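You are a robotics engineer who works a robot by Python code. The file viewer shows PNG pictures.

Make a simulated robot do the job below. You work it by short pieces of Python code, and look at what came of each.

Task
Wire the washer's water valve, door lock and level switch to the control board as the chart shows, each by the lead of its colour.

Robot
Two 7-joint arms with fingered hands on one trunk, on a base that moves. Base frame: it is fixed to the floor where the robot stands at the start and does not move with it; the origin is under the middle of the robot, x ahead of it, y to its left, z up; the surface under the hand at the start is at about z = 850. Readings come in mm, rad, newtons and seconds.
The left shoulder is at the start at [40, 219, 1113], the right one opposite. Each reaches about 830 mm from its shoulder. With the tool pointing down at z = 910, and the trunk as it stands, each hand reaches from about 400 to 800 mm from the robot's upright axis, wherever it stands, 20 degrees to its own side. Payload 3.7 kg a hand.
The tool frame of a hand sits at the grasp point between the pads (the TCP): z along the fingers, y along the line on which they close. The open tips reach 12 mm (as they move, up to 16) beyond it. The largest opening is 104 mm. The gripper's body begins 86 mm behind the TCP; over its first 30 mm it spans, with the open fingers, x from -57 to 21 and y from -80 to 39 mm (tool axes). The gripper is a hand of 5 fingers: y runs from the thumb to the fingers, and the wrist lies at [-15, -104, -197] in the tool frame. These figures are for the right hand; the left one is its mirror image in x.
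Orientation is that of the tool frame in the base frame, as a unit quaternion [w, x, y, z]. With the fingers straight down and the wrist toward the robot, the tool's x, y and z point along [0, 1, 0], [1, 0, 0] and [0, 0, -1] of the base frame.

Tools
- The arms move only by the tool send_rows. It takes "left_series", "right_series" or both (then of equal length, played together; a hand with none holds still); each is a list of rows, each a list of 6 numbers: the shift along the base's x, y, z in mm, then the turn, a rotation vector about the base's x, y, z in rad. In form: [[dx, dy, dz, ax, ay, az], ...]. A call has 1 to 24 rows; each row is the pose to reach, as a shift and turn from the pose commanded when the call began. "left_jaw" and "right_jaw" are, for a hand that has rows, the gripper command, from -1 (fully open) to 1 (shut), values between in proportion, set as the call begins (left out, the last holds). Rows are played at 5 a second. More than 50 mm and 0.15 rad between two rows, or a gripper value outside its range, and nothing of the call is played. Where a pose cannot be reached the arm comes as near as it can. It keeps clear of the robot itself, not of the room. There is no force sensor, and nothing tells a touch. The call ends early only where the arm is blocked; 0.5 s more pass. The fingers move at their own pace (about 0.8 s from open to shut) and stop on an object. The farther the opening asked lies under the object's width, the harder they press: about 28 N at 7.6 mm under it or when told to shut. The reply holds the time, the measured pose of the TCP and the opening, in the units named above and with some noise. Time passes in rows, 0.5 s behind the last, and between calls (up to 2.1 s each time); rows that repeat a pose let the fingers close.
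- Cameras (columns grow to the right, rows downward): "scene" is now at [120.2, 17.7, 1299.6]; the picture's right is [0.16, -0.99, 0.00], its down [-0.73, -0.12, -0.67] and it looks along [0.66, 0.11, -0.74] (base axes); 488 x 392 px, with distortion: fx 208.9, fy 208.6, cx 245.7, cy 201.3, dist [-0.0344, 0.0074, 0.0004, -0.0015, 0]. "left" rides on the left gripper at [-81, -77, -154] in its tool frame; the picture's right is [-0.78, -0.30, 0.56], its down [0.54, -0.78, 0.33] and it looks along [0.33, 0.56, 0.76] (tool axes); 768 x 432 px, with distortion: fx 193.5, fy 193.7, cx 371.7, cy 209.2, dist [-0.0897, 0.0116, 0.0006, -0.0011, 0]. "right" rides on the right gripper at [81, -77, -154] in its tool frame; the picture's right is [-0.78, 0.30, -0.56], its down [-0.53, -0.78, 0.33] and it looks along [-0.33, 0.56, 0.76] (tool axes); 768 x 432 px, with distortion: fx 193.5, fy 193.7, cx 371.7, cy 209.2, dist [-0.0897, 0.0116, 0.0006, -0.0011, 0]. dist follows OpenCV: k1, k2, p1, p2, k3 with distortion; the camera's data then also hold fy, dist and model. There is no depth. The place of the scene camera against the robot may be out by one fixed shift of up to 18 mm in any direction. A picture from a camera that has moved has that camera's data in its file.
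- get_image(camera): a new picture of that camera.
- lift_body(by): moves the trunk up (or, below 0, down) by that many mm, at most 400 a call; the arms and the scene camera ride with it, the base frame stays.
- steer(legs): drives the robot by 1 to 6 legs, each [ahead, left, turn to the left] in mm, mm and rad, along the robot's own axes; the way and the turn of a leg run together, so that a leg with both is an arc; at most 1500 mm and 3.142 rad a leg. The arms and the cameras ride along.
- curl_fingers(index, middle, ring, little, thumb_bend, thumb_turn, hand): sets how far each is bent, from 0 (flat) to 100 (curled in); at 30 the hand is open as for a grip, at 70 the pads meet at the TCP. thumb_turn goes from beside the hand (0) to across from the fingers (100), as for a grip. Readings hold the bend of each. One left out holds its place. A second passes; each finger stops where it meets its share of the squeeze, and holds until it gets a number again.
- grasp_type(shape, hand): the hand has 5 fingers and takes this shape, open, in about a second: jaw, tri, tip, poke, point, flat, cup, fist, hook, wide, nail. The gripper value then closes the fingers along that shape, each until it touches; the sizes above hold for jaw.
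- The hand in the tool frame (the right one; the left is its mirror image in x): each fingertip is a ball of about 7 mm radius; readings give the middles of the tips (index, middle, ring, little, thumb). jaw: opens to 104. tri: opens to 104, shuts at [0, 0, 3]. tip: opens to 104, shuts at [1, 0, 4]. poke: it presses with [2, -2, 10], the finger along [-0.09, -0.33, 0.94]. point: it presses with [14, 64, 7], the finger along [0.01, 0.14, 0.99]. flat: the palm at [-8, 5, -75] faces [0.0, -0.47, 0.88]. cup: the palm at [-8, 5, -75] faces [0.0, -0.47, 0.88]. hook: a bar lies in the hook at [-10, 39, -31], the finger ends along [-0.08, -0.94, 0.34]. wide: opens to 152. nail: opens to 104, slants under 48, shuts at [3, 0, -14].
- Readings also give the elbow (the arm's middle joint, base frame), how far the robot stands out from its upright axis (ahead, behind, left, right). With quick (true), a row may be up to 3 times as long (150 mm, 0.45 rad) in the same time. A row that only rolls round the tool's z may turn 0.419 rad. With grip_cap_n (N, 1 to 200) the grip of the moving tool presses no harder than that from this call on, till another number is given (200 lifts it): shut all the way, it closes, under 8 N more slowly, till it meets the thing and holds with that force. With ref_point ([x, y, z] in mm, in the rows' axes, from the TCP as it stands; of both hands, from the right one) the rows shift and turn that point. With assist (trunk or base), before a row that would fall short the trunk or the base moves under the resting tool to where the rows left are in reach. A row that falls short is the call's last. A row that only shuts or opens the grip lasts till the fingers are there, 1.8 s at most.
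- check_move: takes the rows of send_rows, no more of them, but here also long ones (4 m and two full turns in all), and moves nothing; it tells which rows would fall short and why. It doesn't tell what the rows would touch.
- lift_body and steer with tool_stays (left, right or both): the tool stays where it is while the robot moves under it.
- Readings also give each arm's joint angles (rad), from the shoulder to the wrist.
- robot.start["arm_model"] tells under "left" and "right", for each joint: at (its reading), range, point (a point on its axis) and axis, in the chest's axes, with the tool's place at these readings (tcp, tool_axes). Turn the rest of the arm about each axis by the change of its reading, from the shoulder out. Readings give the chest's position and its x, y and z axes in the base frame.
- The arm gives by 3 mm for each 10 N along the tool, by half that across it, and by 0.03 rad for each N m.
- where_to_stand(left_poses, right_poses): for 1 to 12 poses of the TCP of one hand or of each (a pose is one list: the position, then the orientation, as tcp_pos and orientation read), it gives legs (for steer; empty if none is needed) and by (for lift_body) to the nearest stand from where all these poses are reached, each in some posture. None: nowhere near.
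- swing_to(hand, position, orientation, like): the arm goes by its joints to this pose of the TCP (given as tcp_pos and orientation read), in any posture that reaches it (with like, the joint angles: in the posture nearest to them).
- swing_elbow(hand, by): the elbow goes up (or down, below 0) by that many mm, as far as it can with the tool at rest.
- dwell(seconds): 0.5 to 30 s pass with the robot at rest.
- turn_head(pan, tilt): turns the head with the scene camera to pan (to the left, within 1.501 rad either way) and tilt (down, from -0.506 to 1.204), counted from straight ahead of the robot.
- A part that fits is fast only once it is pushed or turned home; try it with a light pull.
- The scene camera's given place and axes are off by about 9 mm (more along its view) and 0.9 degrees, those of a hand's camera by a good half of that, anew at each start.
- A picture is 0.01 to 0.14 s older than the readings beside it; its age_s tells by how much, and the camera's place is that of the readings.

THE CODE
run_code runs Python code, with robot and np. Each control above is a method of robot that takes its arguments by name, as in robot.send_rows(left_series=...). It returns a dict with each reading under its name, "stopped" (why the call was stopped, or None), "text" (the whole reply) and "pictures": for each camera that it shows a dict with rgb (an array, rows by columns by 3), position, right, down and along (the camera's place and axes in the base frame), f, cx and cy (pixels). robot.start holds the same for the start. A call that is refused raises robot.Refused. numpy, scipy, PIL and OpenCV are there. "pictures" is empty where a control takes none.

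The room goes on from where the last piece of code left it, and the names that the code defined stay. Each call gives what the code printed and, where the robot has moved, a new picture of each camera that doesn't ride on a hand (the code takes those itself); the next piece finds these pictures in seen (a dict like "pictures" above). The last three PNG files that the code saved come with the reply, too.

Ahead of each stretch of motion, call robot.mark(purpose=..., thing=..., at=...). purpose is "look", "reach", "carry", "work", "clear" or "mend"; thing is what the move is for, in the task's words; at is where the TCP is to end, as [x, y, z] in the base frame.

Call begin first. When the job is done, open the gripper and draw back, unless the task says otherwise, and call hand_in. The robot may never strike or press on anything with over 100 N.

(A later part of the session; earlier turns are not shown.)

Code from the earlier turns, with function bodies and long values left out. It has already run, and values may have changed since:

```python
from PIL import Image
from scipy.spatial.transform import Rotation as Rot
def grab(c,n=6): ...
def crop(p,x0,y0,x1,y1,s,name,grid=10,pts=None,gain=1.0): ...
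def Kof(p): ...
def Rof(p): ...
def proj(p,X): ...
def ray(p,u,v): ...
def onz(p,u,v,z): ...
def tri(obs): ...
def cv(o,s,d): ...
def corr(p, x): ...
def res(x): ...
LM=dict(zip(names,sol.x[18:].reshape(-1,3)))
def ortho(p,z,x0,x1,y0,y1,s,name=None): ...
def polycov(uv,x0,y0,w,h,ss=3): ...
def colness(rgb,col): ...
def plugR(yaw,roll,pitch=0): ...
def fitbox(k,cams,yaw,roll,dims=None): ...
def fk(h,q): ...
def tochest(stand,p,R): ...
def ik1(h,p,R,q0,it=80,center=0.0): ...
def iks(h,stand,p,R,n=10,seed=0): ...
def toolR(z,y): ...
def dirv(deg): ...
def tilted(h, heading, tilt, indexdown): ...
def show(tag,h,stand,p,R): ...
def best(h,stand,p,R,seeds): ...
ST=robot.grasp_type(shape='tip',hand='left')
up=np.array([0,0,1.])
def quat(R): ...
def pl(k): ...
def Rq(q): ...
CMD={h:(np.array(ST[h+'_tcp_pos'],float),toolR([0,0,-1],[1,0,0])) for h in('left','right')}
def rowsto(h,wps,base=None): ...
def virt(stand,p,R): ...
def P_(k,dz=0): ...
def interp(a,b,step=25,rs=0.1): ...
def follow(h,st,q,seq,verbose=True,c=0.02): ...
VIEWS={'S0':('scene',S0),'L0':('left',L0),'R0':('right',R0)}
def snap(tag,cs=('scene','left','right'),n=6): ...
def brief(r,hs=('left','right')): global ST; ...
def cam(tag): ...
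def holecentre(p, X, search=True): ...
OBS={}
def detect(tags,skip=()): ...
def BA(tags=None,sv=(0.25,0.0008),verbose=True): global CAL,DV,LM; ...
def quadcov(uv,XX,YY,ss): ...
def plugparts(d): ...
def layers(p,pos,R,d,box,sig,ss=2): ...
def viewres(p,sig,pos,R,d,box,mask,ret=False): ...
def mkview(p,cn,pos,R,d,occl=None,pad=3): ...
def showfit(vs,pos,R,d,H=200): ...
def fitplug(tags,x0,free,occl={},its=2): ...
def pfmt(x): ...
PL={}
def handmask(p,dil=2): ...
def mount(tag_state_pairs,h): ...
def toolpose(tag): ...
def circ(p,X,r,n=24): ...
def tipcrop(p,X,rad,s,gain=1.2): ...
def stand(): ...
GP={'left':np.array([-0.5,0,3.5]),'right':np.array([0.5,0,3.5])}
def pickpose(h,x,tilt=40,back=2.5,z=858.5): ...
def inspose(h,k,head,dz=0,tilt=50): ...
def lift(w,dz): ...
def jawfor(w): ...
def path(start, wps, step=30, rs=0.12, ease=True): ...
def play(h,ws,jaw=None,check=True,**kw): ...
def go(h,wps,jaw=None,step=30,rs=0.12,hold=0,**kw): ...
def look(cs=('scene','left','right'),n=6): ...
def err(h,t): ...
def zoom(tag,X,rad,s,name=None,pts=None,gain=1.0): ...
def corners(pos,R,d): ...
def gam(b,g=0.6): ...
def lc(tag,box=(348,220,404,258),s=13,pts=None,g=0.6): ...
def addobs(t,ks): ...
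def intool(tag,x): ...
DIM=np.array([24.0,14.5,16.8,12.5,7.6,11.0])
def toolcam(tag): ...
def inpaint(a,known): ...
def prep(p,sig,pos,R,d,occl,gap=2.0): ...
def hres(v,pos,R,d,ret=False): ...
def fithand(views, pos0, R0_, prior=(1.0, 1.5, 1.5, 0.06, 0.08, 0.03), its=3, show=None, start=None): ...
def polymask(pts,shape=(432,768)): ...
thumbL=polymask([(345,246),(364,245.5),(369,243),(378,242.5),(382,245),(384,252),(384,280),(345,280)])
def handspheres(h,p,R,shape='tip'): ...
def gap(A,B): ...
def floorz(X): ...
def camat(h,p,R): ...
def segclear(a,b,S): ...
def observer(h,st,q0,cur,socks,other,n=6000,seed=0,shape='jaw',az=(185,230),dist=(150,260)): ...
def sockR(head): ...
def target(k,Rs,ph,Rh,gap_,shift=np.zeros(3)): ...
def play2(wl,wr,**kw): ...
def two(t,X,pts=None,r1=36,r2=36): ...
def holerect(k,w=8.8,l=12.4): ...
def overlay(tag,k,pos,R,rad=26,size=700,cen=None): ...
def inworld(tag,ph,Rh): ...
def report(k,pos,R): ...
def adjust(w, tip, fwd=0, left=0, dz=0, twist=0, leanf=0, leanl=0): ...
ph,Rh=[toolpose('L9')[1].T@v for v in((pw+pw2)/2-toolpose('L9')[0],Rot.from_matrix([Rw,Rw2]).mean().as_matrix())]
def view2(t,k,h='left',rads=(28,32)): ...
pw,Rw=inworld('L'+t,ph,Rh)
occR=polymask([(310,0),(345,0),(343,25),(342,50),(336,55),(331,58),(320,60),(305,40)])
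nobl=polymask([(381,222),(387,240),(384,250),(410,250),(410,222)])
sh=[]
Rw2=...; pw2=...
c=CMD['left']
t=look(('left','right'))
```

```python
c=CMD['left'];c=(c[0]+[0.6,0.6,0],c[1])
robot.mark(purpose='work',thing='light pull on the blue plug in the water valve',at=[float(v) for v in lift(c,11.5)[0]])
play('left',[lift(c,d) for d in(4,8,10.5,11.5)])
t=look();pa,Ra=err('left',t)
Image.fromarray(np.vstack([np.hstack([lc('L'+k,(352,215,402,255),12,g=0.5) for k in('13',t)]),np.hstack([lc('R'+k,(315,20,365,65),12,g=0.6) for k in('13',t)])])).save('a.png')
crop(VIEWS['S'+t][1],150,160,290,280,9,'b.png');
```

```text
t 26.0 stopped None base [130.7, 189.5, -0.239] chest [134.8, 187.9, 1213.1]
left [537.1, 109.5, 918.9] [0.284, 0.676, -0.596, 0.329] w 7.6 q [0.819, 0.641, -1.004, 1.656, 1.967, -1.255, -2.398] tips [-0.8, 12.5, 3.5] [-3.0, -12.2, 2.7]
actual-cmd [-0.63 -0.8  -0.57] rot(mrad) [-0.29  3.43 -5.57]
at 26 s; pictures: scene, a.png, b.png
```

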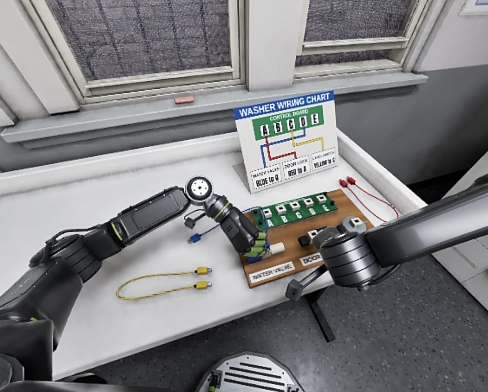

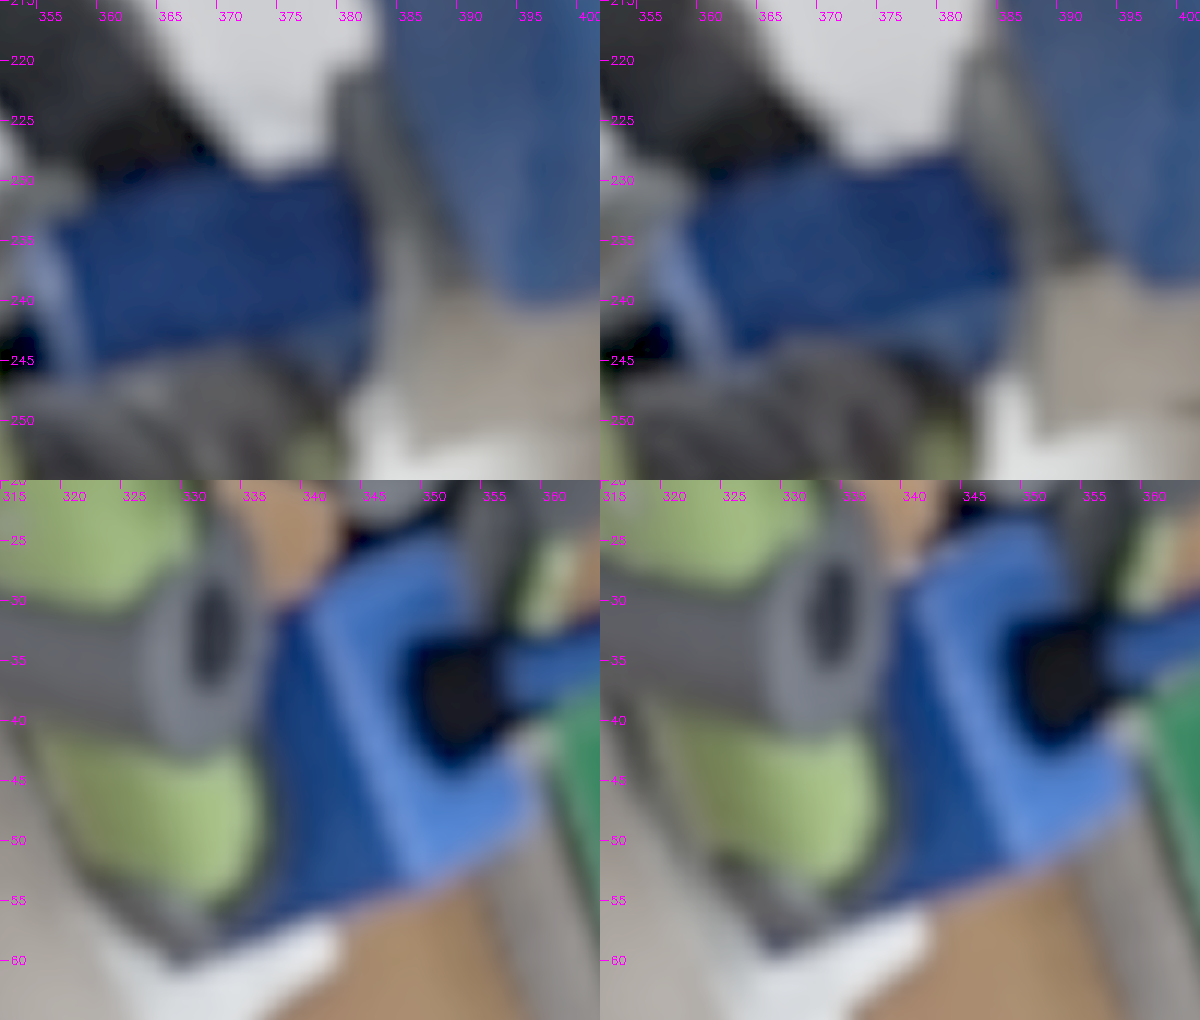

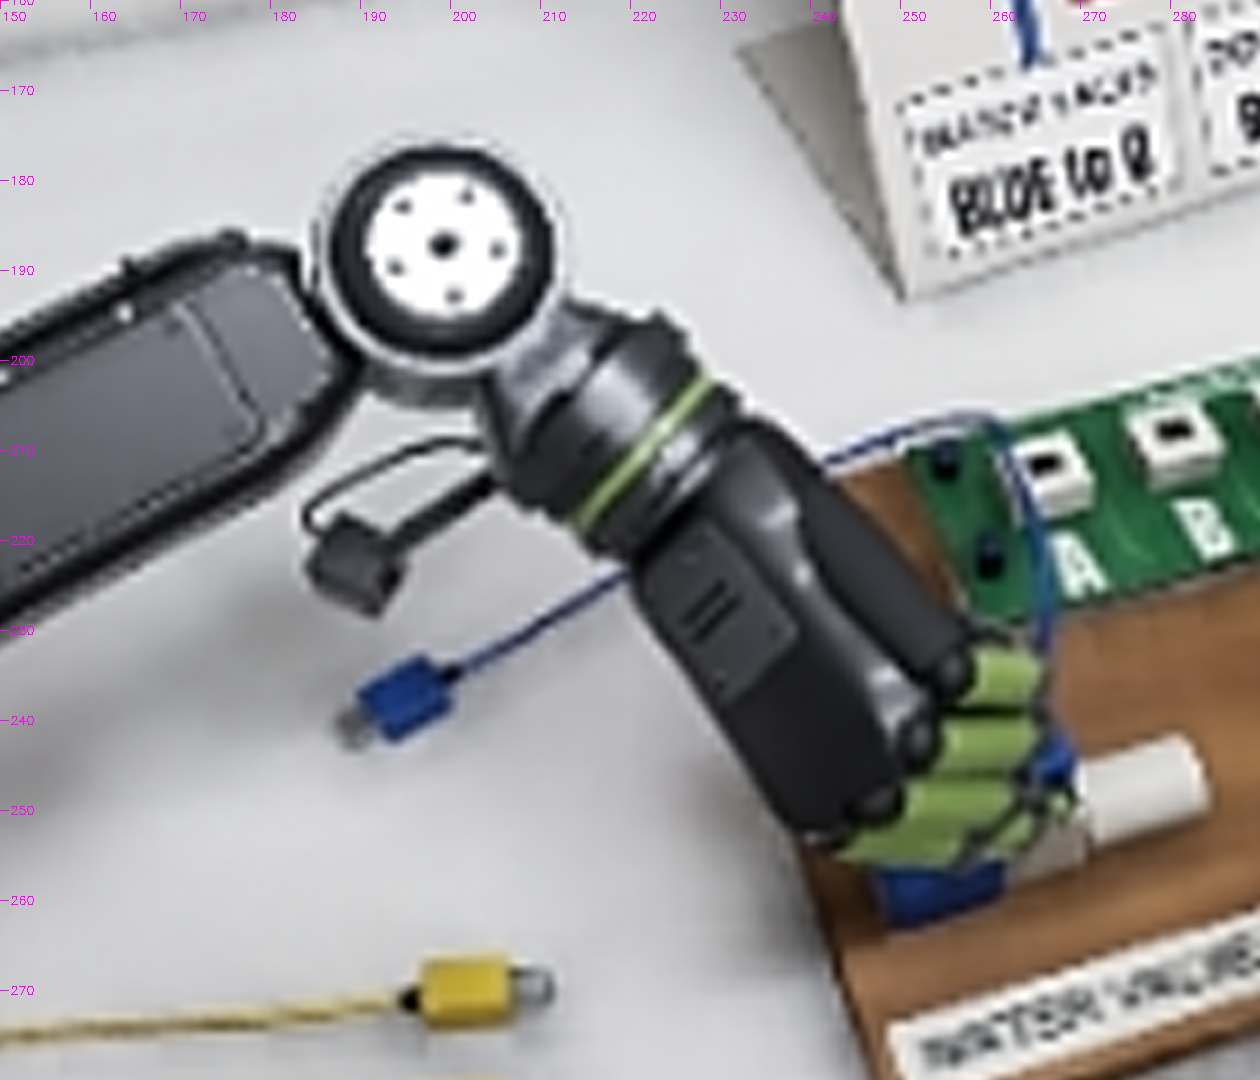

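```python
S=cam('S14');a=onz(S,150+452/9,160+674/9,858.5);b=onz(S,150+352/9,160+728/9,858.5);c=onz(S,150+405/9,160+699/9,858.5)
yaw=np.arctan2(*(b-a)[[1,0]]);print(a,b,c,np.degrees(yaw))
x,e,vs=fitplug(['S14','S9'],np.r_[c[:2],858.5,yaw,0,0,DIM],[0,1,3],its=1);print(pfmt(x),e);PL['b1']=x
for k in('r1','r2'):
    c=LM[k]+[-6,-2,2]
    x,e,vs=fitplug(['S3','S0','L0','L3','L4','L5'],np.r_[c[:2],858.5,0.3,0,0,DIM],[0,1,3],its=2);print(k,pfmt(x),e);PL[k]=x
Image.fromarray(showfit(vs,x[:3],plugR(*x[3:6]),x[6:],210)).save('a.png')
GP['right']=np.array([1,-1.2,3.0])
gb=pickpose('right',PL['b1'],z=859.5);gr1=pickpose('right',PL['r1'],z=859.5);gr2=pickpose('right',PL['r2'],z=859.5)
q=np.array(ST['right_joint angles'])
print('from here');follow('right',stand(),q,[CMD['right'],lift(CMD['right'],120),lift(gb,140),gb,lift(gb,120),inspose('right','D',-90,70),inspose('right','D',-90)]);
```

```text
[625.35 296.01 858.5 ] [606.43 328.86 858.5 ] [616.51 311.63 858.5 ] 119.94394519661596
pos [617.5  310.45 858.5 ] yaw/roll/pitch [118.08   0.     0.  ] dims [24.  14.5 16.8 12.5  7.6 11. ] 12.843914295695742
r1 pos [ 811.72 -246.58  858.5 ] yaw/roll/pitch [17.31  0.    0.  ] dims [24.  14.5 16.8 12.5  7.6 11. ] 26.673866535757128
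r2 pos [ 823.31 -283.83  858.5 ] yaw/roll/pitch [19.93  0.    0.  ] dims [24.  14.5 16.8 12.5  7.6 11. ] 27.038563879634097
from here
    0.15 0 [ 2.14  0.56 -1.97  2.35 -1.88  1.53 -2.05] elbow [ 278. -373.  144.] wrist [278. -98.  42.]
    0.21 0 [ 1.35  0.04 -1.5   1.29 -1.55  0.68 -2.51] elbow [ 349. -214.  -67.] wrist [463.  57. -70.]
    0.16 0 [ 1.06 -0.03 -1.48  1.04 -1.56  0.58 -2.84] elbow [ 316. -190. -152.] wrist [ 463.   57. -210.]
    0.25 0 [ 1.31  0.04 -1.5   1.27 -1.57  0.67 -2.53] elbow [ 346. -212.  -79.] wrist [463.  57. -90.]
    0.42 0 [ 1.75  0.2  -2.1   1.54 -2.44  1.33 -2.26] elbow [ 350. -268.   45.] wrist [454. -27. -85.]
    0.32 0 [ 1.62  0.15 -2.18  1.45 -2.54  1.29 -2.16] elbow [ 355. -253.    4.] wrist [ 454.  -27. -155.]
at 26 s; pictures: a.png
```

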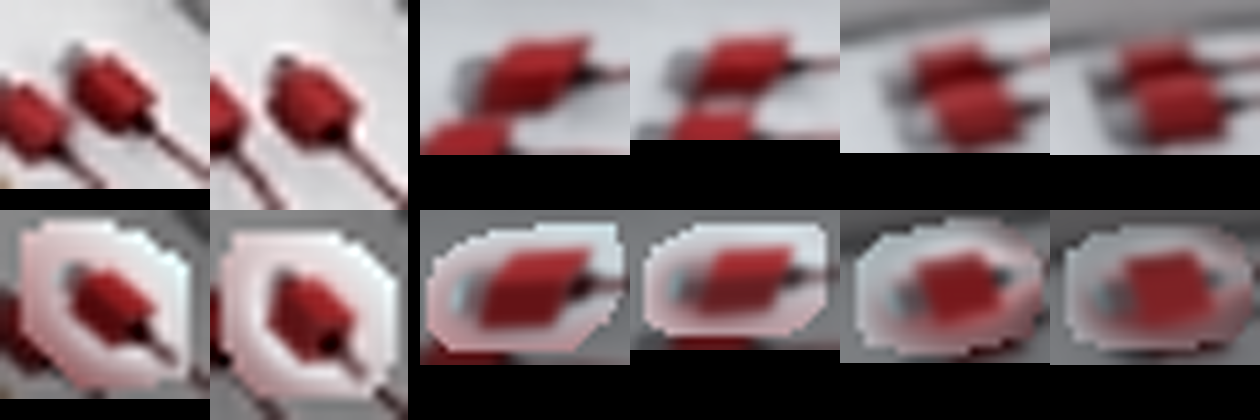

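```python
c=CMD['left'];c0=lift(c,-1)
back=(c0[0]-c0[1][:,2]*45+5*up,c0[1])
away=(np.array([530.,470,1020]),tilted('left',-60,35,True))
follow('left',stand(),np.array(ST['left_joint angles']),[c,back,(back[0]+[-20,90,60],back[1]),away])
robot.mark(purpose='clear',thing='blue plug in the water valve',at=[float(v) for v in away[0]])
play('left',[c0,c0,c0]+path(c0,[back],step=14,ease=False)+path(back,[(back[0]+[-20,90,60],back[1]),away],step=40),jaw=jawfor(30))
t=look()
crop(VIEWS['S'+t][1],170,160,340,290,8,'a.png');crop(VIEWS['R'+t][1],270,0,470,130,7,'b.png');crop(VIEWS['L'+t][1],0,0,768,432,2,'c.png',grid=50);
```

```text
0.62 0 [ 0.8   0.73 -0.91  1.74  2.01 -1.32 -2.36] elbow [ 224.  417. -163.] wrist [ 443.  225. -126.]
    0.57 0 [ 0.71  0.99 -0.69  1.93  2.18 -1.44 -2.34] elbow [ 170.  476. -129.] wrist [403. 308. -66.]
    0.36 0 [ 0.53  1.69 -0.7   1.79  2.5  -1.46 -2.58] elbow [ 40. 534.  30.] wrist [327. 512. -23.]
t 30.0 stopped None base [130.7, 189.5, -0.239] chest [133.0, 190.7, 1211.1]
left [531.5, 471.2, 1020.4] [0.15, 0.826, -0.477, 0.26] w 29.8 q [0.567, 1.709, -0.737, 1.805, 2.512, -1.456, -2.58] tips [0.4, 22.1, 4.5] [0.1, -23.0, 3.4]
at 30 s; pictures: scene, a.png, b.png, c.png
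```

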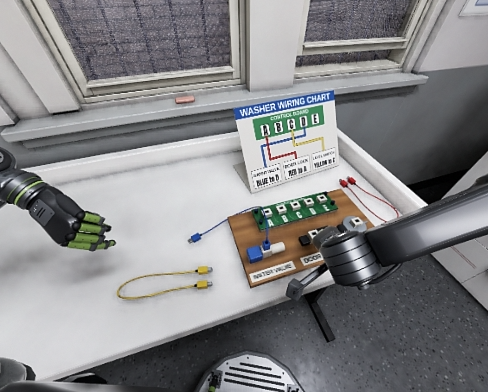

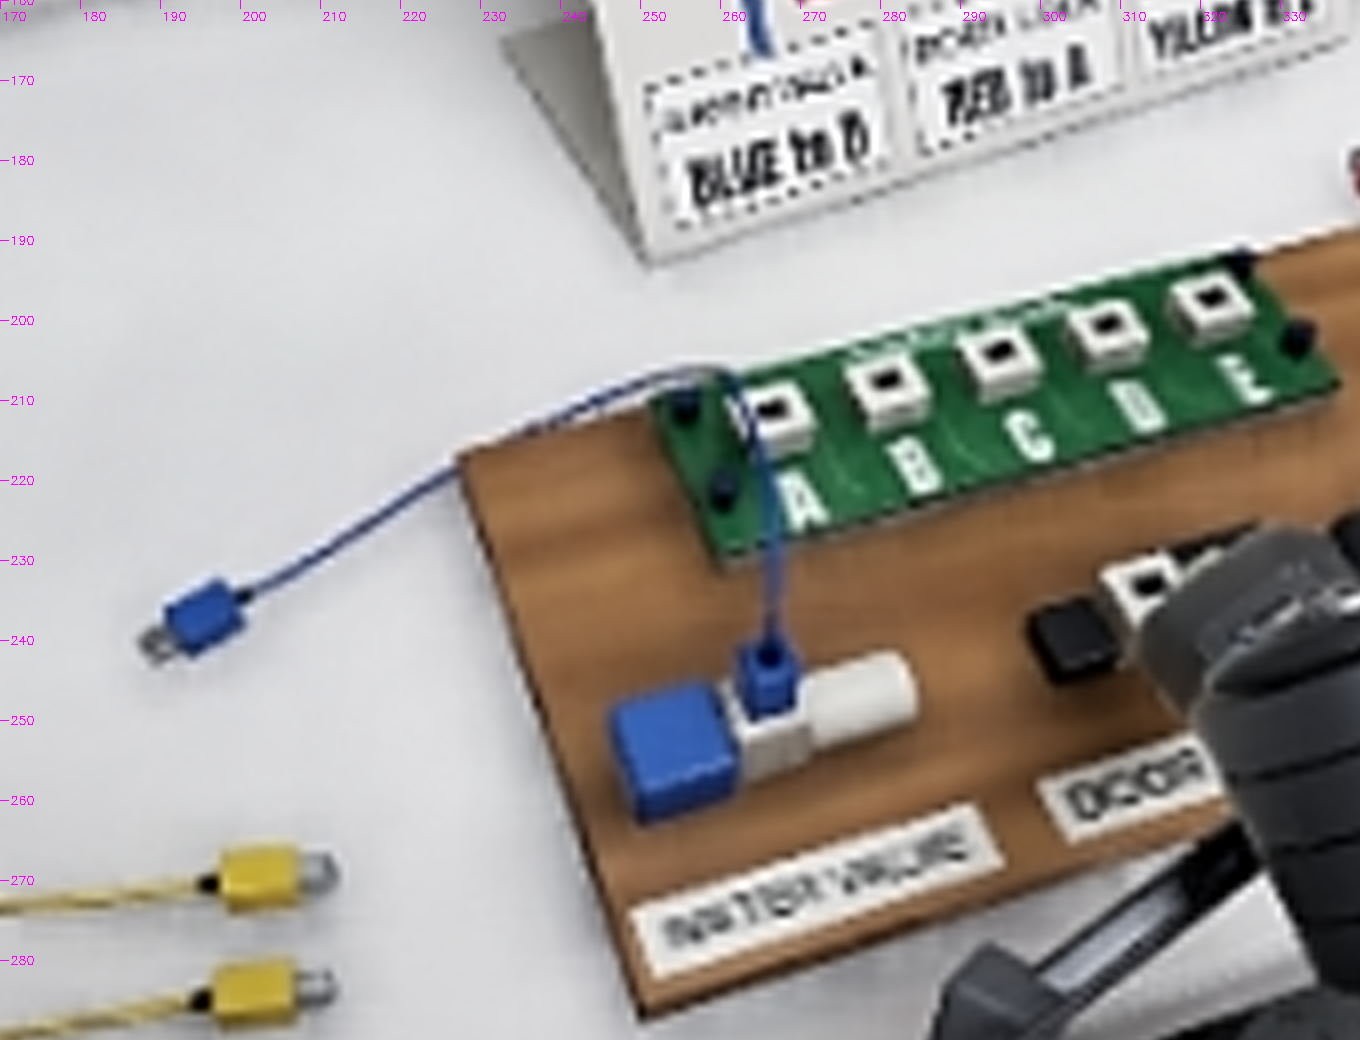

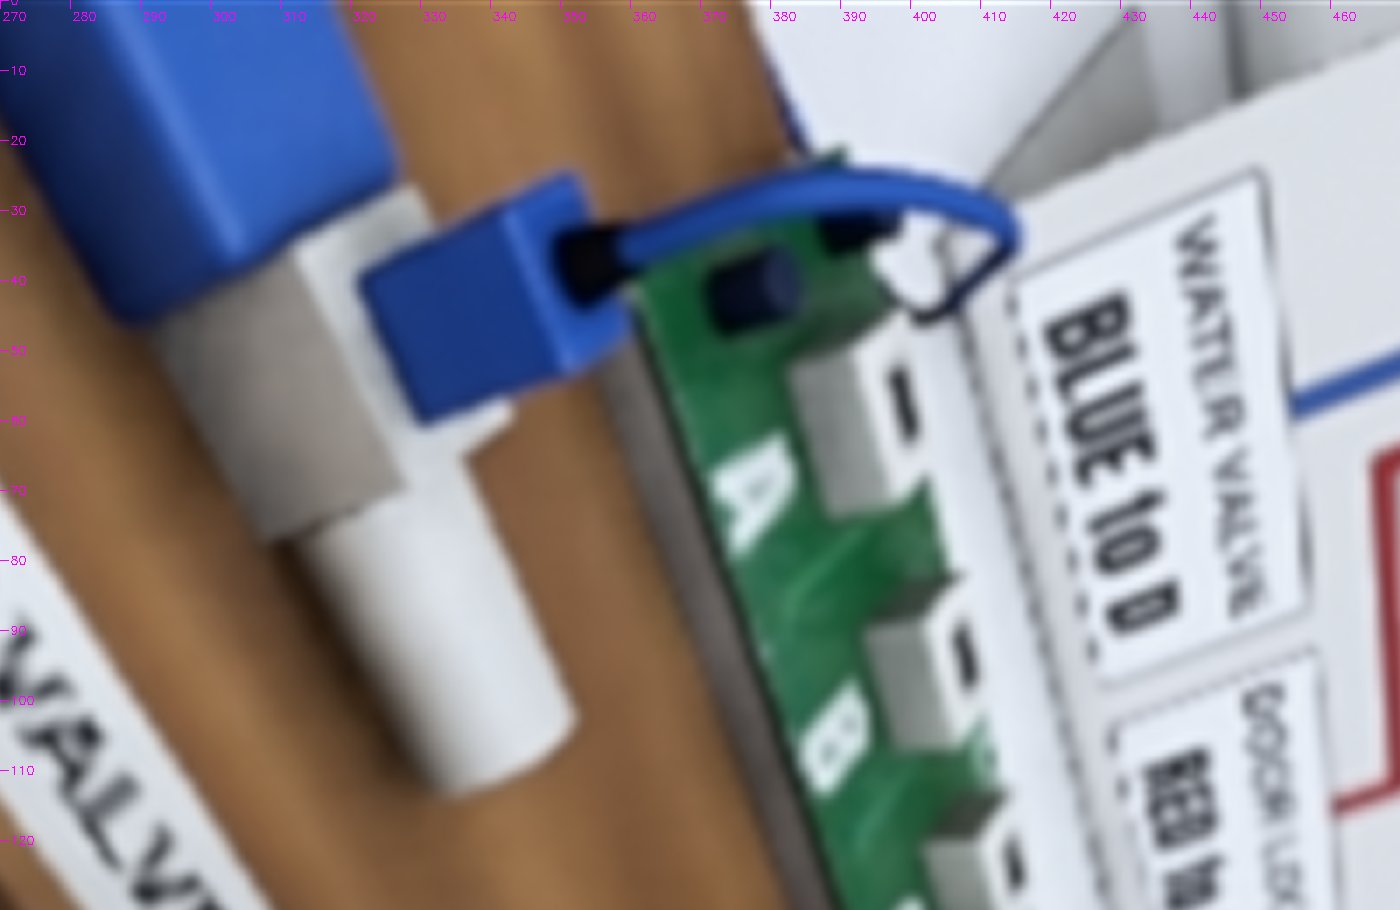

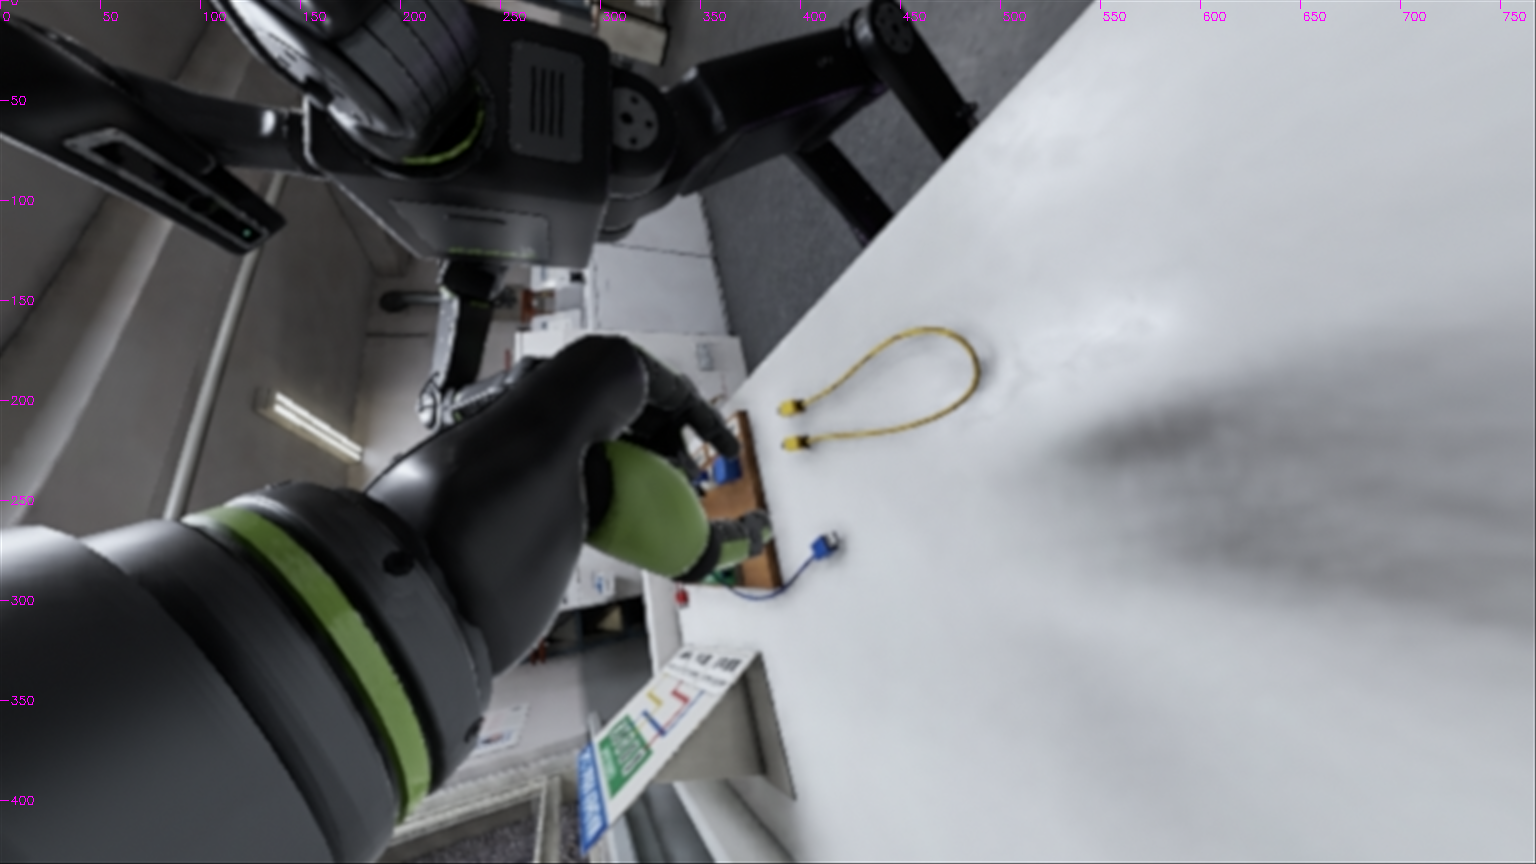

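```python
OBS['R15']={};addobs('R15',['A','B','C','D','DL']);detect(['S15']);OBS['S15']={k:v for k,v in OBS['S15'].items() if k in'BCDE'}
BA(verbose=False)
Rs=sockR(-90);ps_=LM['WV']+12*up;sh=[]
DIMsave=DIM.copy();DIM[3]=3.01
pw2,Rw2=fithand([(cam('R15'),1.0,None),(cam('S15'),0.5,None)],ps_,Rs,prior=(3,.3,.3,0.02,0.02,0.02),show=sh,its=3);DIM[:]=DIMsave;report('WV',pw2,Rw2)
Image.fromarray(overlay('R15','WV',ps_,Rs,32)).save('a.png')
# cord arc: match scene and right pictures
sS=np.array([(170+u/8,160+v/8) for u,v in[(771,640),(776,560),(774,520),(766,470),(752,420),(738,383),(712,371),(670,377),(600,400),(540,428),(460,467),(350,540),(260,592)]])
sR=np.array([(270+u/7,v/7) for u,v in[(625,247),(700,222),(780,198),(860,186),(940,198),(1000,220),(1014,245),(985,272),(945,312)]])
def dens(s,n=300):
    d=np.r_[0,np.cumsum(np.linalg.norm(np.diff(s,axis=0),axis=1))];t=np.linspace(0,d[-1],n);return np.c_[np.interp(t,d,s[:,0]),np.interp(t,d,s[:,1])]
cS,cR=cam('S15'),cam('R15');D_=dens(sS,150)
for uv in sR:
    b=min((tri([(cS,*w),(cR,*uv)]) for w in D_[:90]),key=lambda r:np.abs(r[1][1]).sum());print(b[0],b[1][1])
x,e,vs=fitplug(['S15','L15'],PL['b1'],[0,1,3],its=1);print(pfmt(x),e);PL['b1']=x
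gb=pickpose('right',PL['b1'],z=859.5);print(np.round(handspheres('right',*gb))[-9:]);print(np.round(handspheres('right',*inspose('right','D',-90)))[-9:])
```

```text
R15 A shift 1.96 [-0.17  1.44]
R15 B shift 2.05 [-0.19  1.35]
R15 C shift 2.2 [-0.16  1.34]
R15 D shift 1.99 [-0.19  1.06]
R15 DL shift 1.31 [-0.13  0.96]
shift [-1.77  0.54 -0.04] rot deg [-2.64 -0.93 -0.08] sd [0.19 0.22 0.05] [0.38 0.23 0.48] rms 0.87
tip: fwd -0.51 left 0.36 up -10.72 | axis lean fwd 0.1 left 0.9 deg | twist 2.6
[803.7  144.27 750.02] [-0.1 -0.1]
[539.52 107.37 943.74] [0.1 0.1]
[541.93 107.14 952.63] [0.  0.1]
[547.62 106.26 959.31] [0.1 0.2]
[681.31 116.58 907.37] [-0. -0.]
[584.46 102.47 959.02] [-0. -0.]
[613.22 101.31 948.65] [0. 0.]
[623.02  99.71 939.45] [-0.  -0.1]
[648.72  97.11 920.12] [-0. -0.]
pos [617.02 311.3  858.5 ] yaw/roll/pitch [119.89   0.     0.  ] dims [24.  14.5 16.8 12.5  7.6 11. ] 13.254890507365802
[[ 664.  283.  917.   17.]
 [ 673.  266.  903.   17.]
 [ 676.  247.  892.   16.]
 [ 650.  237.  928.   38.]
 [ 627.  205.  947.   36.]
 [ 613.  171.  974.   40.]
 [ 599.  136. 1002.   48.]
 [ 572.  237. 1031.   22.]
 [ 591.  215. 1009.   14.]]
[[ 711.   -0.  962.   17.]
 [ 714.  -13.  981.   17.]
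 [ 709.  -26. 1000.   16.]
 [ 674.    3.  995.   38.]
 [ 636.   15. 1011.   36.]
 [ 601.   34. 1034.   40.]
 [ 566.   55. 1058.   48.]
 [ 586.   89.  956.   22.]
 [ 596.   69.  985.   14.]]
at 30 s; pictures: a.png
```

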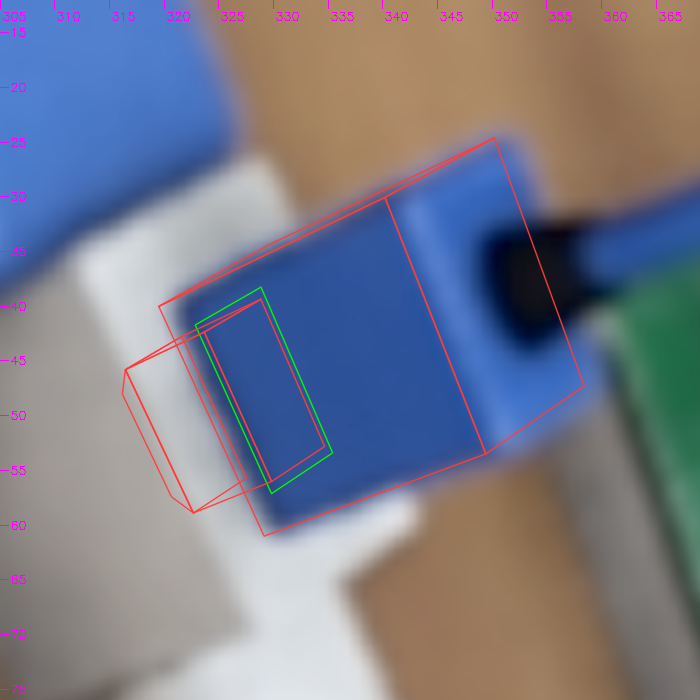

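```python
def bez(start,ctrl,end,n=14,rot=(0,1)):
    # smooth curve with control points; orientation blended between fractions rot
    P=[start[0]]+[np.array(c,float) for c in ctrl]+[end[0]];rv=Rot.from_matrix(end[1]@start[1].T).as_rotvec();out=[]
    for t in np.arange(1,n+1)/n:
        Q=P
        while len(Q)>1:Q=[a+(b-a)*t for a,b in zip(Q[:-1],Q[1:])]
        s=np.clip((t-rot[0])/(rot[1]-rot[0]),0,1);s=0.5*s+0.5*s*s*(3-2*s)
        out.append((Q[0],Rot.from_rotvec(rv*s).as_matrix()@start[1]))
    return out
OBST=[np.r_[LM['WV']+[0,0,16],16],[545,107,955,4],[565,104,962,4],[585,102,959,4],[613,101,949,4]]
def clearance(h,ws,obst=None,shape='tip'):
    o=np.array(OBST if obst is None else obst,float);out=[]
    for w in ws:
        S=handspheres(h,*w,shape);out.append((round(float((S[:,2]-S[:,3]-floorz(S)).min())),round(float(gap(S,o)))))
    return out
robot.mark(purpose='reach',thing='blue lead, second plug',at=[float(v) for v in lift(gb,22)[0]])
brief(robot.grasp_type(shape='tip',hand='right'),['right'])
c=CMD['right'];e_=lift(gb,22)
ws=path(c,bez(c,[c[0]+[40,30,130],e_[0]+[-10,-20,190]],e_,20,(0.05,0.85)),step=38,rs=0.13)
print(len(ws),clearance('right',ws))
print(min(gap(handspheres('right',*w),handspheres('left',*CMD['left'])) for w in ws))
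print(robot.check_move(right_series=rowsto('right',ws))['text'])
```

```text
t 30.9 stopped None base [130.7, 189.5, -0.239] chest [132.8, 190.7, 1211.1]
right [460.3, -56.2, 943.9] [0.158, 0.586, 0.751, -0.261] w 97.7 q [1.909, 0.438, -2.234, 2.342, -2.251, 1.452, -1.789] tips [0.6, 57.9, 1.2] [0.1, -57.8, 2.0]
15 [(96, 112), (105, 112), (108, 103), (105, 87), (113, 71), (116, 59), (117, 60), (113, 70), (107, 85), (110, 91), (90, 97), (88, 80), (56, 60), (35, 33), (23, 23)]
190.9386982947384
every row is in reach
right fingertips at the last pose, as now bent (base frame): [[669.0, 337.0, 883.0], [635.0, 273.0, 914.0], [640.0, 257.0, 910.0], [644.0, 246.0, 906.0], [567.0, 278.0, 883.0]]
at 31 s; pictures: scene
```

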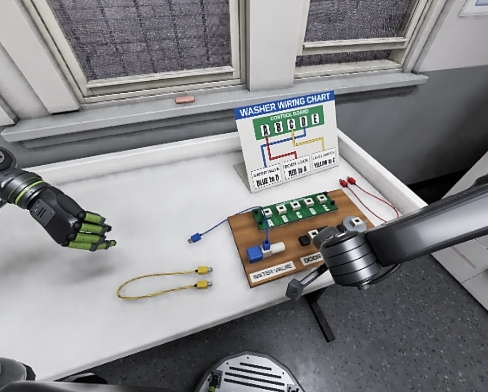

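```python
play('right',ws,jaw=jawfor(27))
t=look();err('right',t)
im=detect(['R'+t,'S'+t]);Image.fromarray(im).save('b.png')
x=PL['b1'];C=corners(x[:3],plugR(x[3],0),DIM)
Image.fromarray(np.hstack([zoom('R'+t,x[:3],40,9,pts=C),zoom('L'+t,x[:3],24,15,pts=C)])).save('a.png');crop(VIEWS['R'+t][1],0,0,768,432,2,'c.png',grid=50);
```

```text
t 37.4 stopped None base [130.7, 189.5, -0.239] chest [133.6, 190.9, 1212.5]
right [620.7, 305.9, 883.0] [-0.298, 0.47, 0.813, 0.172] w 24.6 q [1.176, -0.007, -1.602, 1.107, -1.405, 0.539, -2.838] tips [-0.4, 20.4, 4.1] [-0.1, -21.2, 3.0]
actual-cmd [-0.71 -0.67  0.4 ] rot(mrad) [1.75 2.81 0.39]
at 37 s; pictures: scene, b.png, a.png, c.png
```

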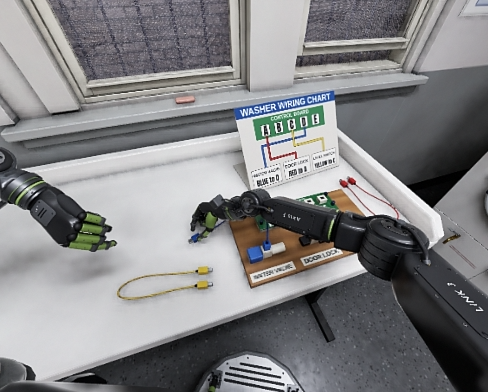

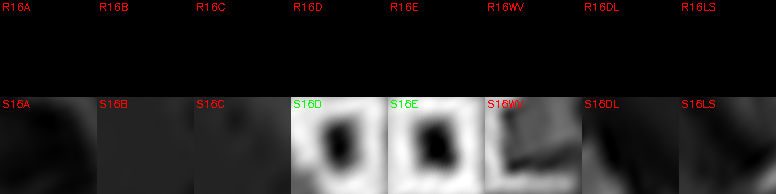

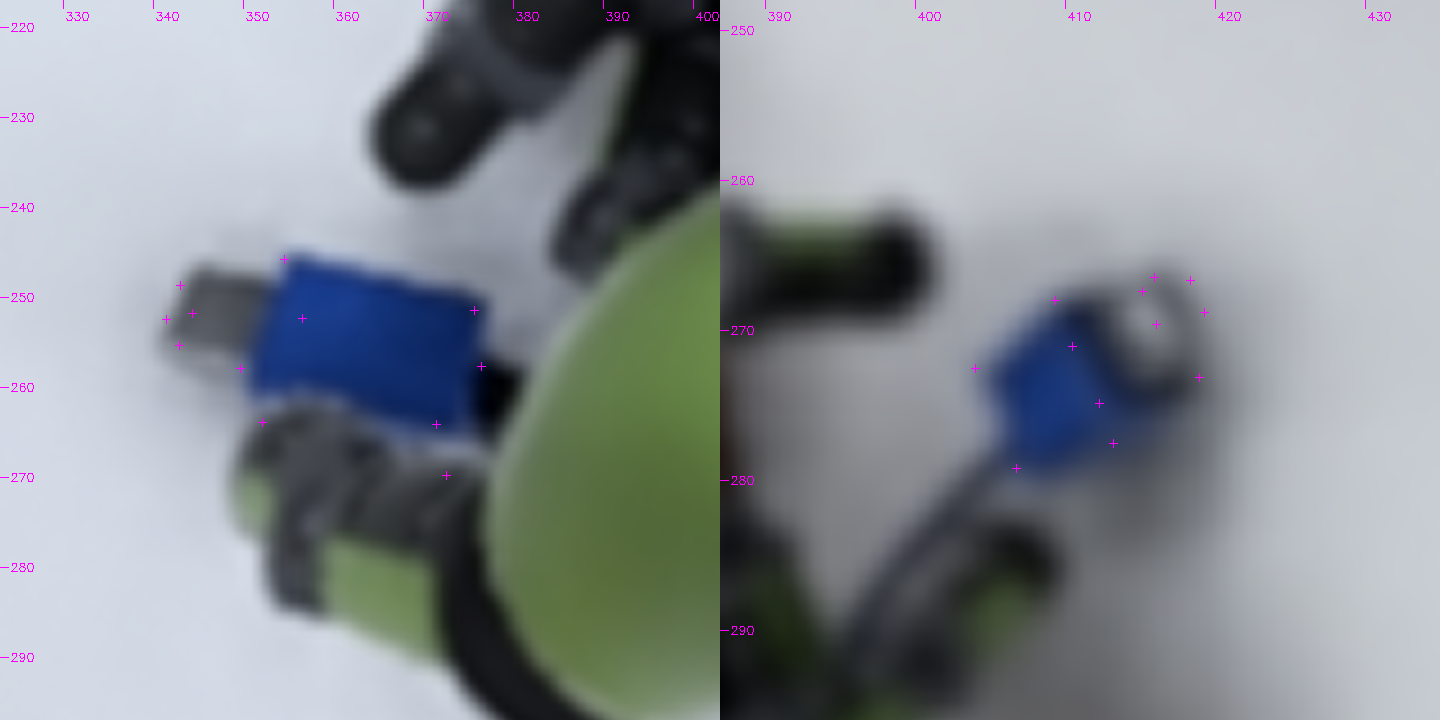

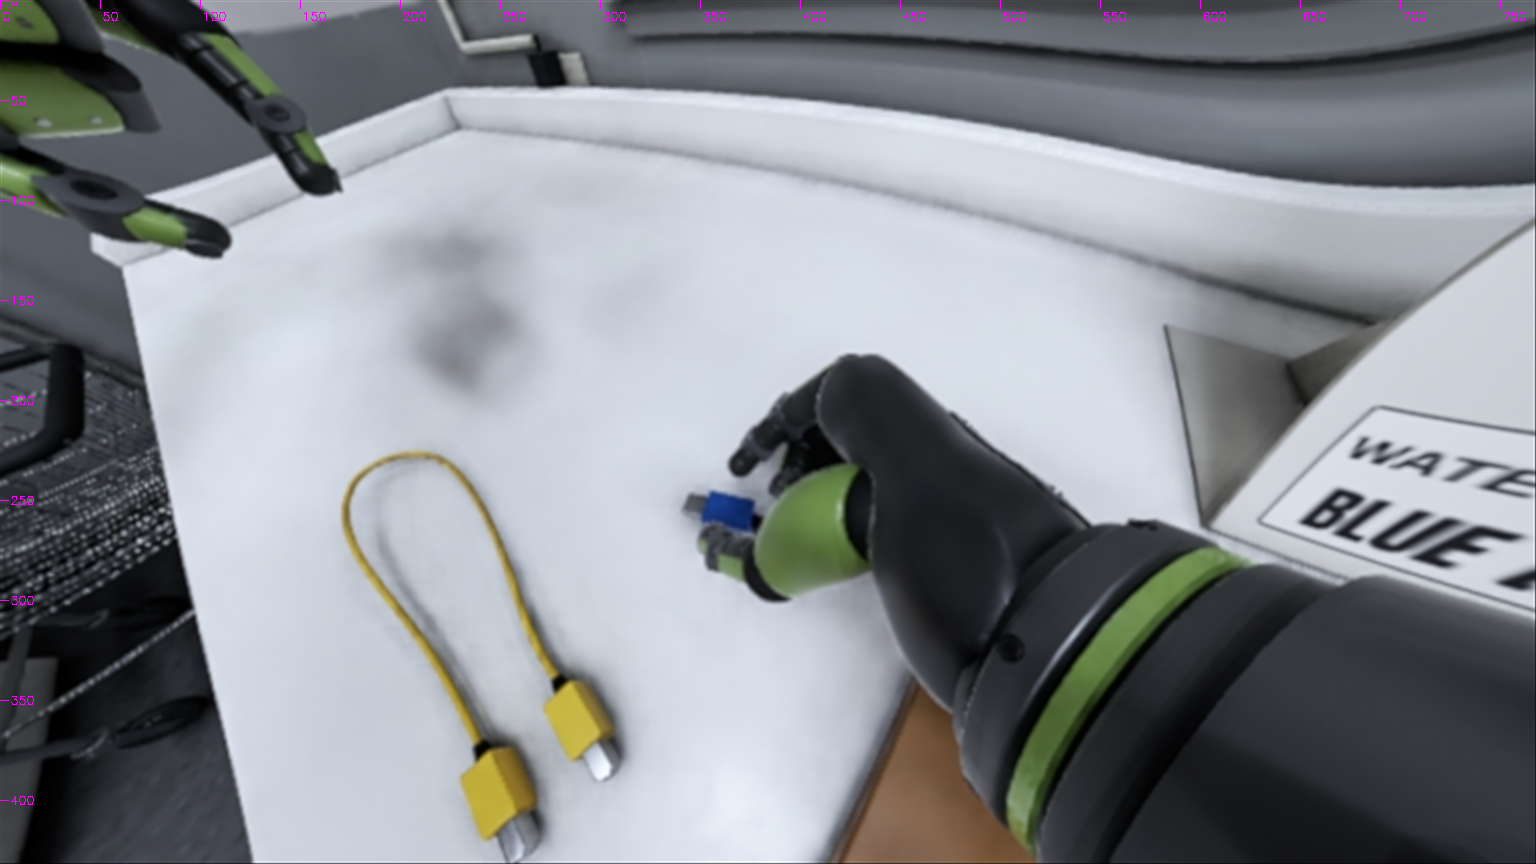

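```python
hm={'R16':handmask(VIEWS['R16'][1],1),'L16':handmask(VIEWS['L16'][1],1)};ims=[]
for roll,z in((0,858.5),(90,857.4),(30,859.5),(-30,859.5)):
    x0=PL['b1'].copy();x0[2]=z;x0[4]=np.radians(roll)
    x,e,vs=fitplug(['R16','L16','L15','S15'],x0,[0,1,2,3,4],hm,its=1);print(roll,pfmt(x),e)
    if roll in(0,90):ims.append(showfit(vs,x[:3],plugR(*x[3:6]),x[6:],260))
Image.fromarray(np.vstack(ims)).save('a.png')
Image.fromarray(np.hstack([lc('R16',(335,238,385,275),14,g=0.7),lc('L15',(400,258,428,286),18.5,g=0.7)])).save('b.png')
```

```text
0 pos [618.28 312.01 857.13] yaw/roll/pitch [121.67  -4.31   0.  ] dims [24.  14.5 16.8 12.5  7.6 11. ] 11.734231677161189
90 pos [618.07 311.94 857.43] yaw/roll/pitch [120.91  87.77   0.  ] dims [24.  14.5 16.8 12.5  7.6 11. ] 10.233702308498804
30 pos [617.15 311.19 858.62] yaw/roll/pitch [118.51  24.62   0.  ] dims [24.  14.5 16.8 12.5  7.6 11. ] 14.43911344002916
-30 pos [618.41 312.05 857.33] yaw/roll/pitch [122.12  -4.7    0.  ] dims [24.  14.5 16.8 12.5  7.6 11. ] 11.682434139486
at 37 s; pictures: a.png, b.png
```

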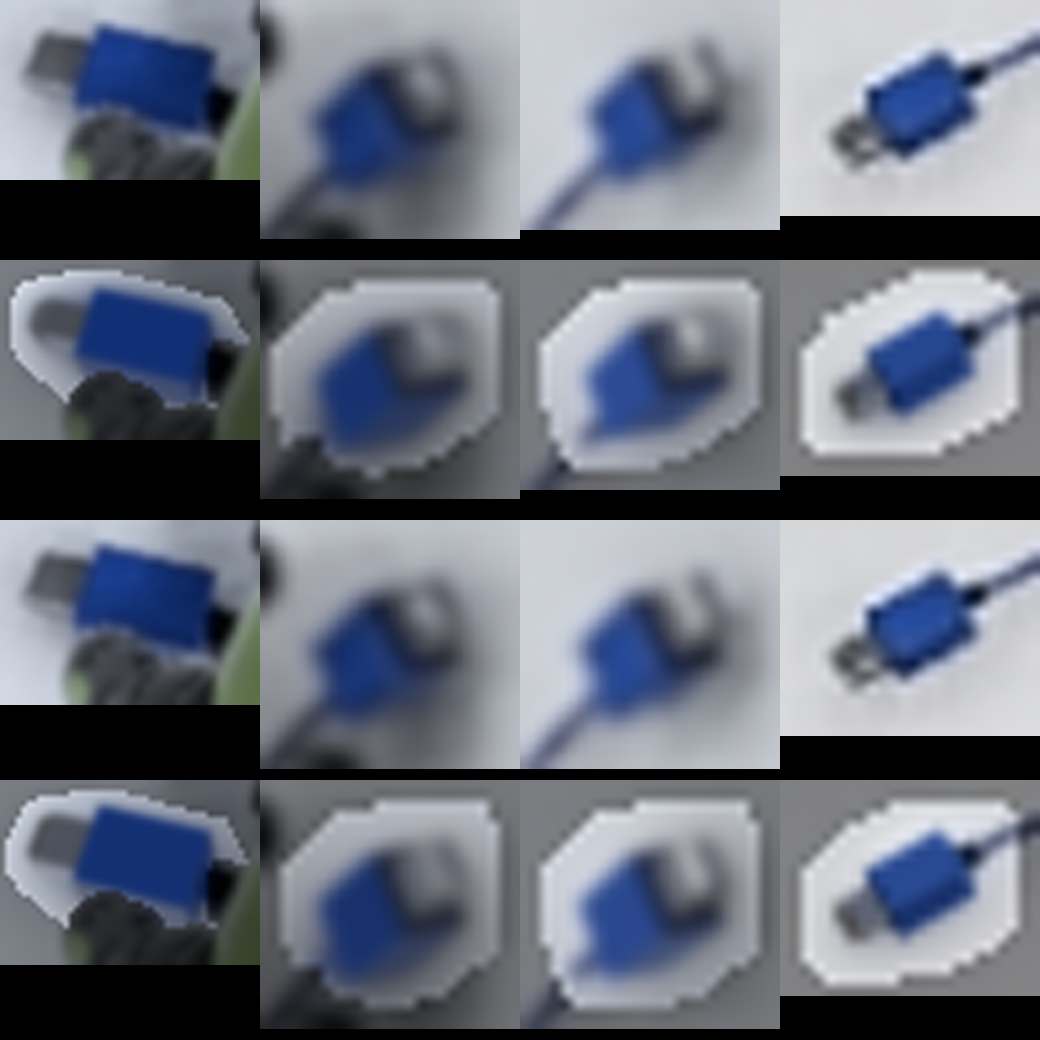

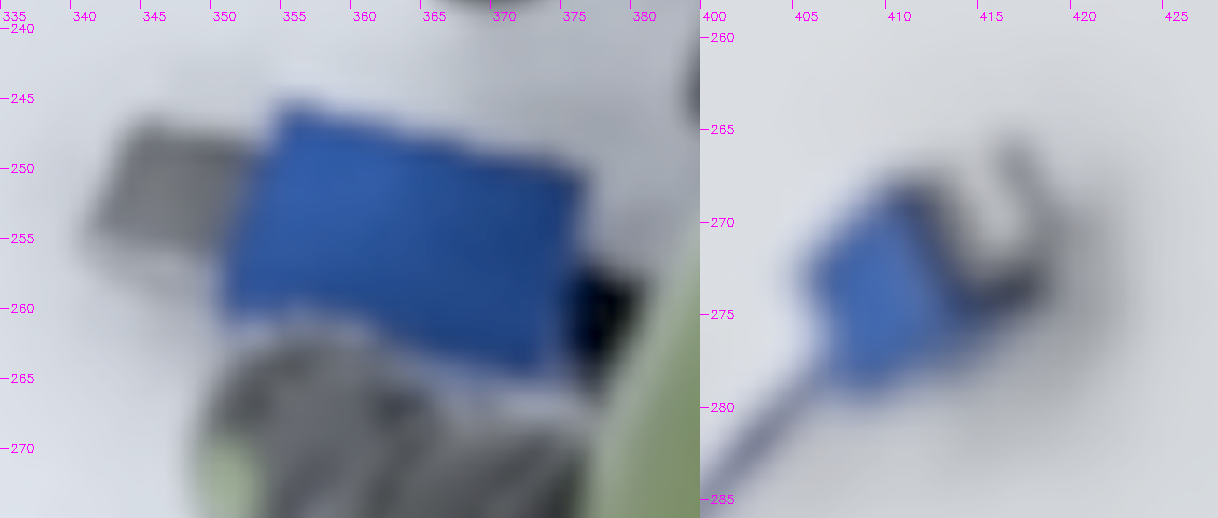

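```python
x0=PL['b1'].copy();x0[2]=857.4;x0[4]=np.pi/2
x,e,vs=fitplug(['R16','L16','S15'],x0,[0,1,3],hm,its=1);print(pfmt(x),e);PL['b1']=x
gb=pickpose('right',x,z=859.3,back=3)
q=np.array(ST['right_joint angles'])
o=follow('right',stand(),q,[CMD['right'],gb,lift(gb,120),inspose('right','D',0,90),inspose('right','D',0)])
pa,Ra=toolpose('R16');off=pa-CMD['right'][0]
tgt=(gb[0]-0.5*off,gb[1])
robot.mark(purpose='reach',thing='blue lead, second plug',at=[float(v) for v in tgt[0]])
if min(a[0] for a in o)>0.05:
    go('right',[tgt],step=10)
    t=look(('right','left'));pa,Ra=err('right',t);print('to goal',gb[0]-pa)
    C=corners(x[:3],plugR(*x[3:6]),DIM)
    Image.fromarray(np.hstack([zoom('R'+t,x[:3],40,9,pts=C),zoom('L'+t,x[:3],24,15,pts=C)])).save('a.png')
```

```text
pos [617.85 311.89 857.4 ] yaw/roll/pitch [120.47  90.     0.  ] dims [24.  14.5 16.8 12.5  7.6 11. ] 10.463615442379112
    0.05 0 [ 1.05 -0.06 -1.44  0.99 -1.52  0.63 -2.95] elbow [ 313. -183. -155.] wrist [ 471.   59. -210.]
    0.14 0 [ 1.28  0.02 -1.45  1.22 -1.53  0.72 -2.64] elbow [ 344. -206.  -87.] wrist [471.  59. -90.]
    0.0 715 [ 1.12  0.39 -0.63  1.08 -1.56  1.26 -3.  ] elbow [ 314. -330. -113.] wrist [ 581. -253.  -17.]
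    0.0 807 [ 1.06  0.31 -0.59  0.83 -1.57  1.21 -3.  ] elbow [ 314. -306. -135.] wrist [ 602. -261. -103.]
at 37 s; pictures: none, as the robot has not moved
```

```python
wD=inspose('right','D',0,25)
for m,q_,e in iks('right',stand(),*wD,n=30):
    print(round(m,2),q_,e);follow('right',stand(),q_,[wD,lift(wD,60),lift(gb,120),gb])
seq=[gb,lift(gb,110)]+interp(lift(gb,110),lift(wD,60),100,0.4)+[wD]
print(robot.check_move(right_series=rowsto('right',seq))['text'])
print(robot.check_move(right_series=rowsto('right',[gb]))['text'])
```

```text
1.11 [ 1.19  0.71 -1.36  1.31 -0.96  0.74  0.94] [ 275.98 -411.63 1122.02]
    1.12 0 [ 1.29  0.74 -1.35  1.38 -1.01  0.79  1.09] elbow [ 278. -420.  -64.] wrist [ 528. -266.  -70.]
    0.25 0 [ 1.81 -0.15 -2.29  1.22  0.21  0.31  2.66] elbow [ 344. -158.   62.] wrist [471.  59. -90.]
    0.24 0 [ 1.44 -0.16 -2.23  0.99 -0.05  0.3   2.62] elbow [ 345. -153.  -50.] wrist [ 471.   59. -210.]
0.95 [ 0.87  0.57 -0.77  1.31  1.7  -1.03 -2.05] [ 259.11 -378.76 1047.17]
    0.93 0 [ 0.97  0.6  -0.78  1.38  1.7  -1.08 -1.92] elbow [ 270. -388. -139.] wrist [ 528. -266.  -70.]
    0.4 0 [ 1.2  -0.   -1.31  1.22  1.48 -0.82  0.5 ] elbow [ 336. -201. -111.] wrist [471.  59. -90.]
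    0.34 0 [ 1.   -0.06 -1.36  0.99  1.55 -0.68  0.19] elbow [ 307. -181. -165.] wrist [ 471.   59. -210.]
0.05 [ 1.76 -0.36  2.4   1.31  2.04  1.51 -0.28] [ 338.1  -123.15 1255.68]
    0.01 0 [ 1.89 -0.39  2.38  1.38  1.99  1.56 -0.21] elbow [ 327. -114.   81.] wrist [ 528. -266.  -70.]
    0.0 653 [ 2.32 -0.4   2.57  2.    2.2   1.26  1.64] elbow [ 267. -107.  190.] wrist [ 396. -285.   -5.]
    0.0 651 [ 1.93 -0.4   2.57  1.73  2.25  1.11  1.51] elbow [ 322. -107.   88.] wrist [ 444. -263. -128.]
0.0 [ 1.75  0.56 -2.38  1.31 -2.8  -0.57 -3.  ] [ 312.38 -378.52 1247.27]
    0.01 0 [ 1.93  0.56 -2.47  1.38 -2.76 -0.6  -2.93] elbow [ 303. -377.   82.] wrist [ 528. -266.  -70.]
    0.06 0 [ 1.86 -0.2  -2.39  1.22 -2.63 -0.33 -0.69] elbow [ 338. -145.   74.] wrist [471.  59. -90.]
    0.16 0 [ 1.51 -0.23 -2.4   0.99 -2.7  -0.32 -0.84] elbow [ 343. -136.  -31.] wrist [ 471.   59. -210.]
right hand would fall short: row 4, 5, 6, 7, 8 (row 4: joint 7 at its end (1 is at the shoulder); short by 77.0 mm and 0.384 rad; another posture of the arm reaches the last pose; with assist the robot looks for a place from which the rows are in reach)
right fingertips at the last pose, as now bent (base frame): [[693.0, -41.0, 943.0], [666.0, -72.0, 983.0], [671.0, -74.0, 1000.0], [673.0, -74.0, 1013.0], [701.0, -81.0, 944.0]]
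every row is in reach
right fingertips at the last pose, as now bent (base frame): [[637.0, 319.0, 859.0], [636.0, 273.0, 892.0], [642.0, 256.0, 888.0], [648.0, 245.0, 886.0], [602.0, 298.0, 860.0]]
at 37 s; pictures: scene
```

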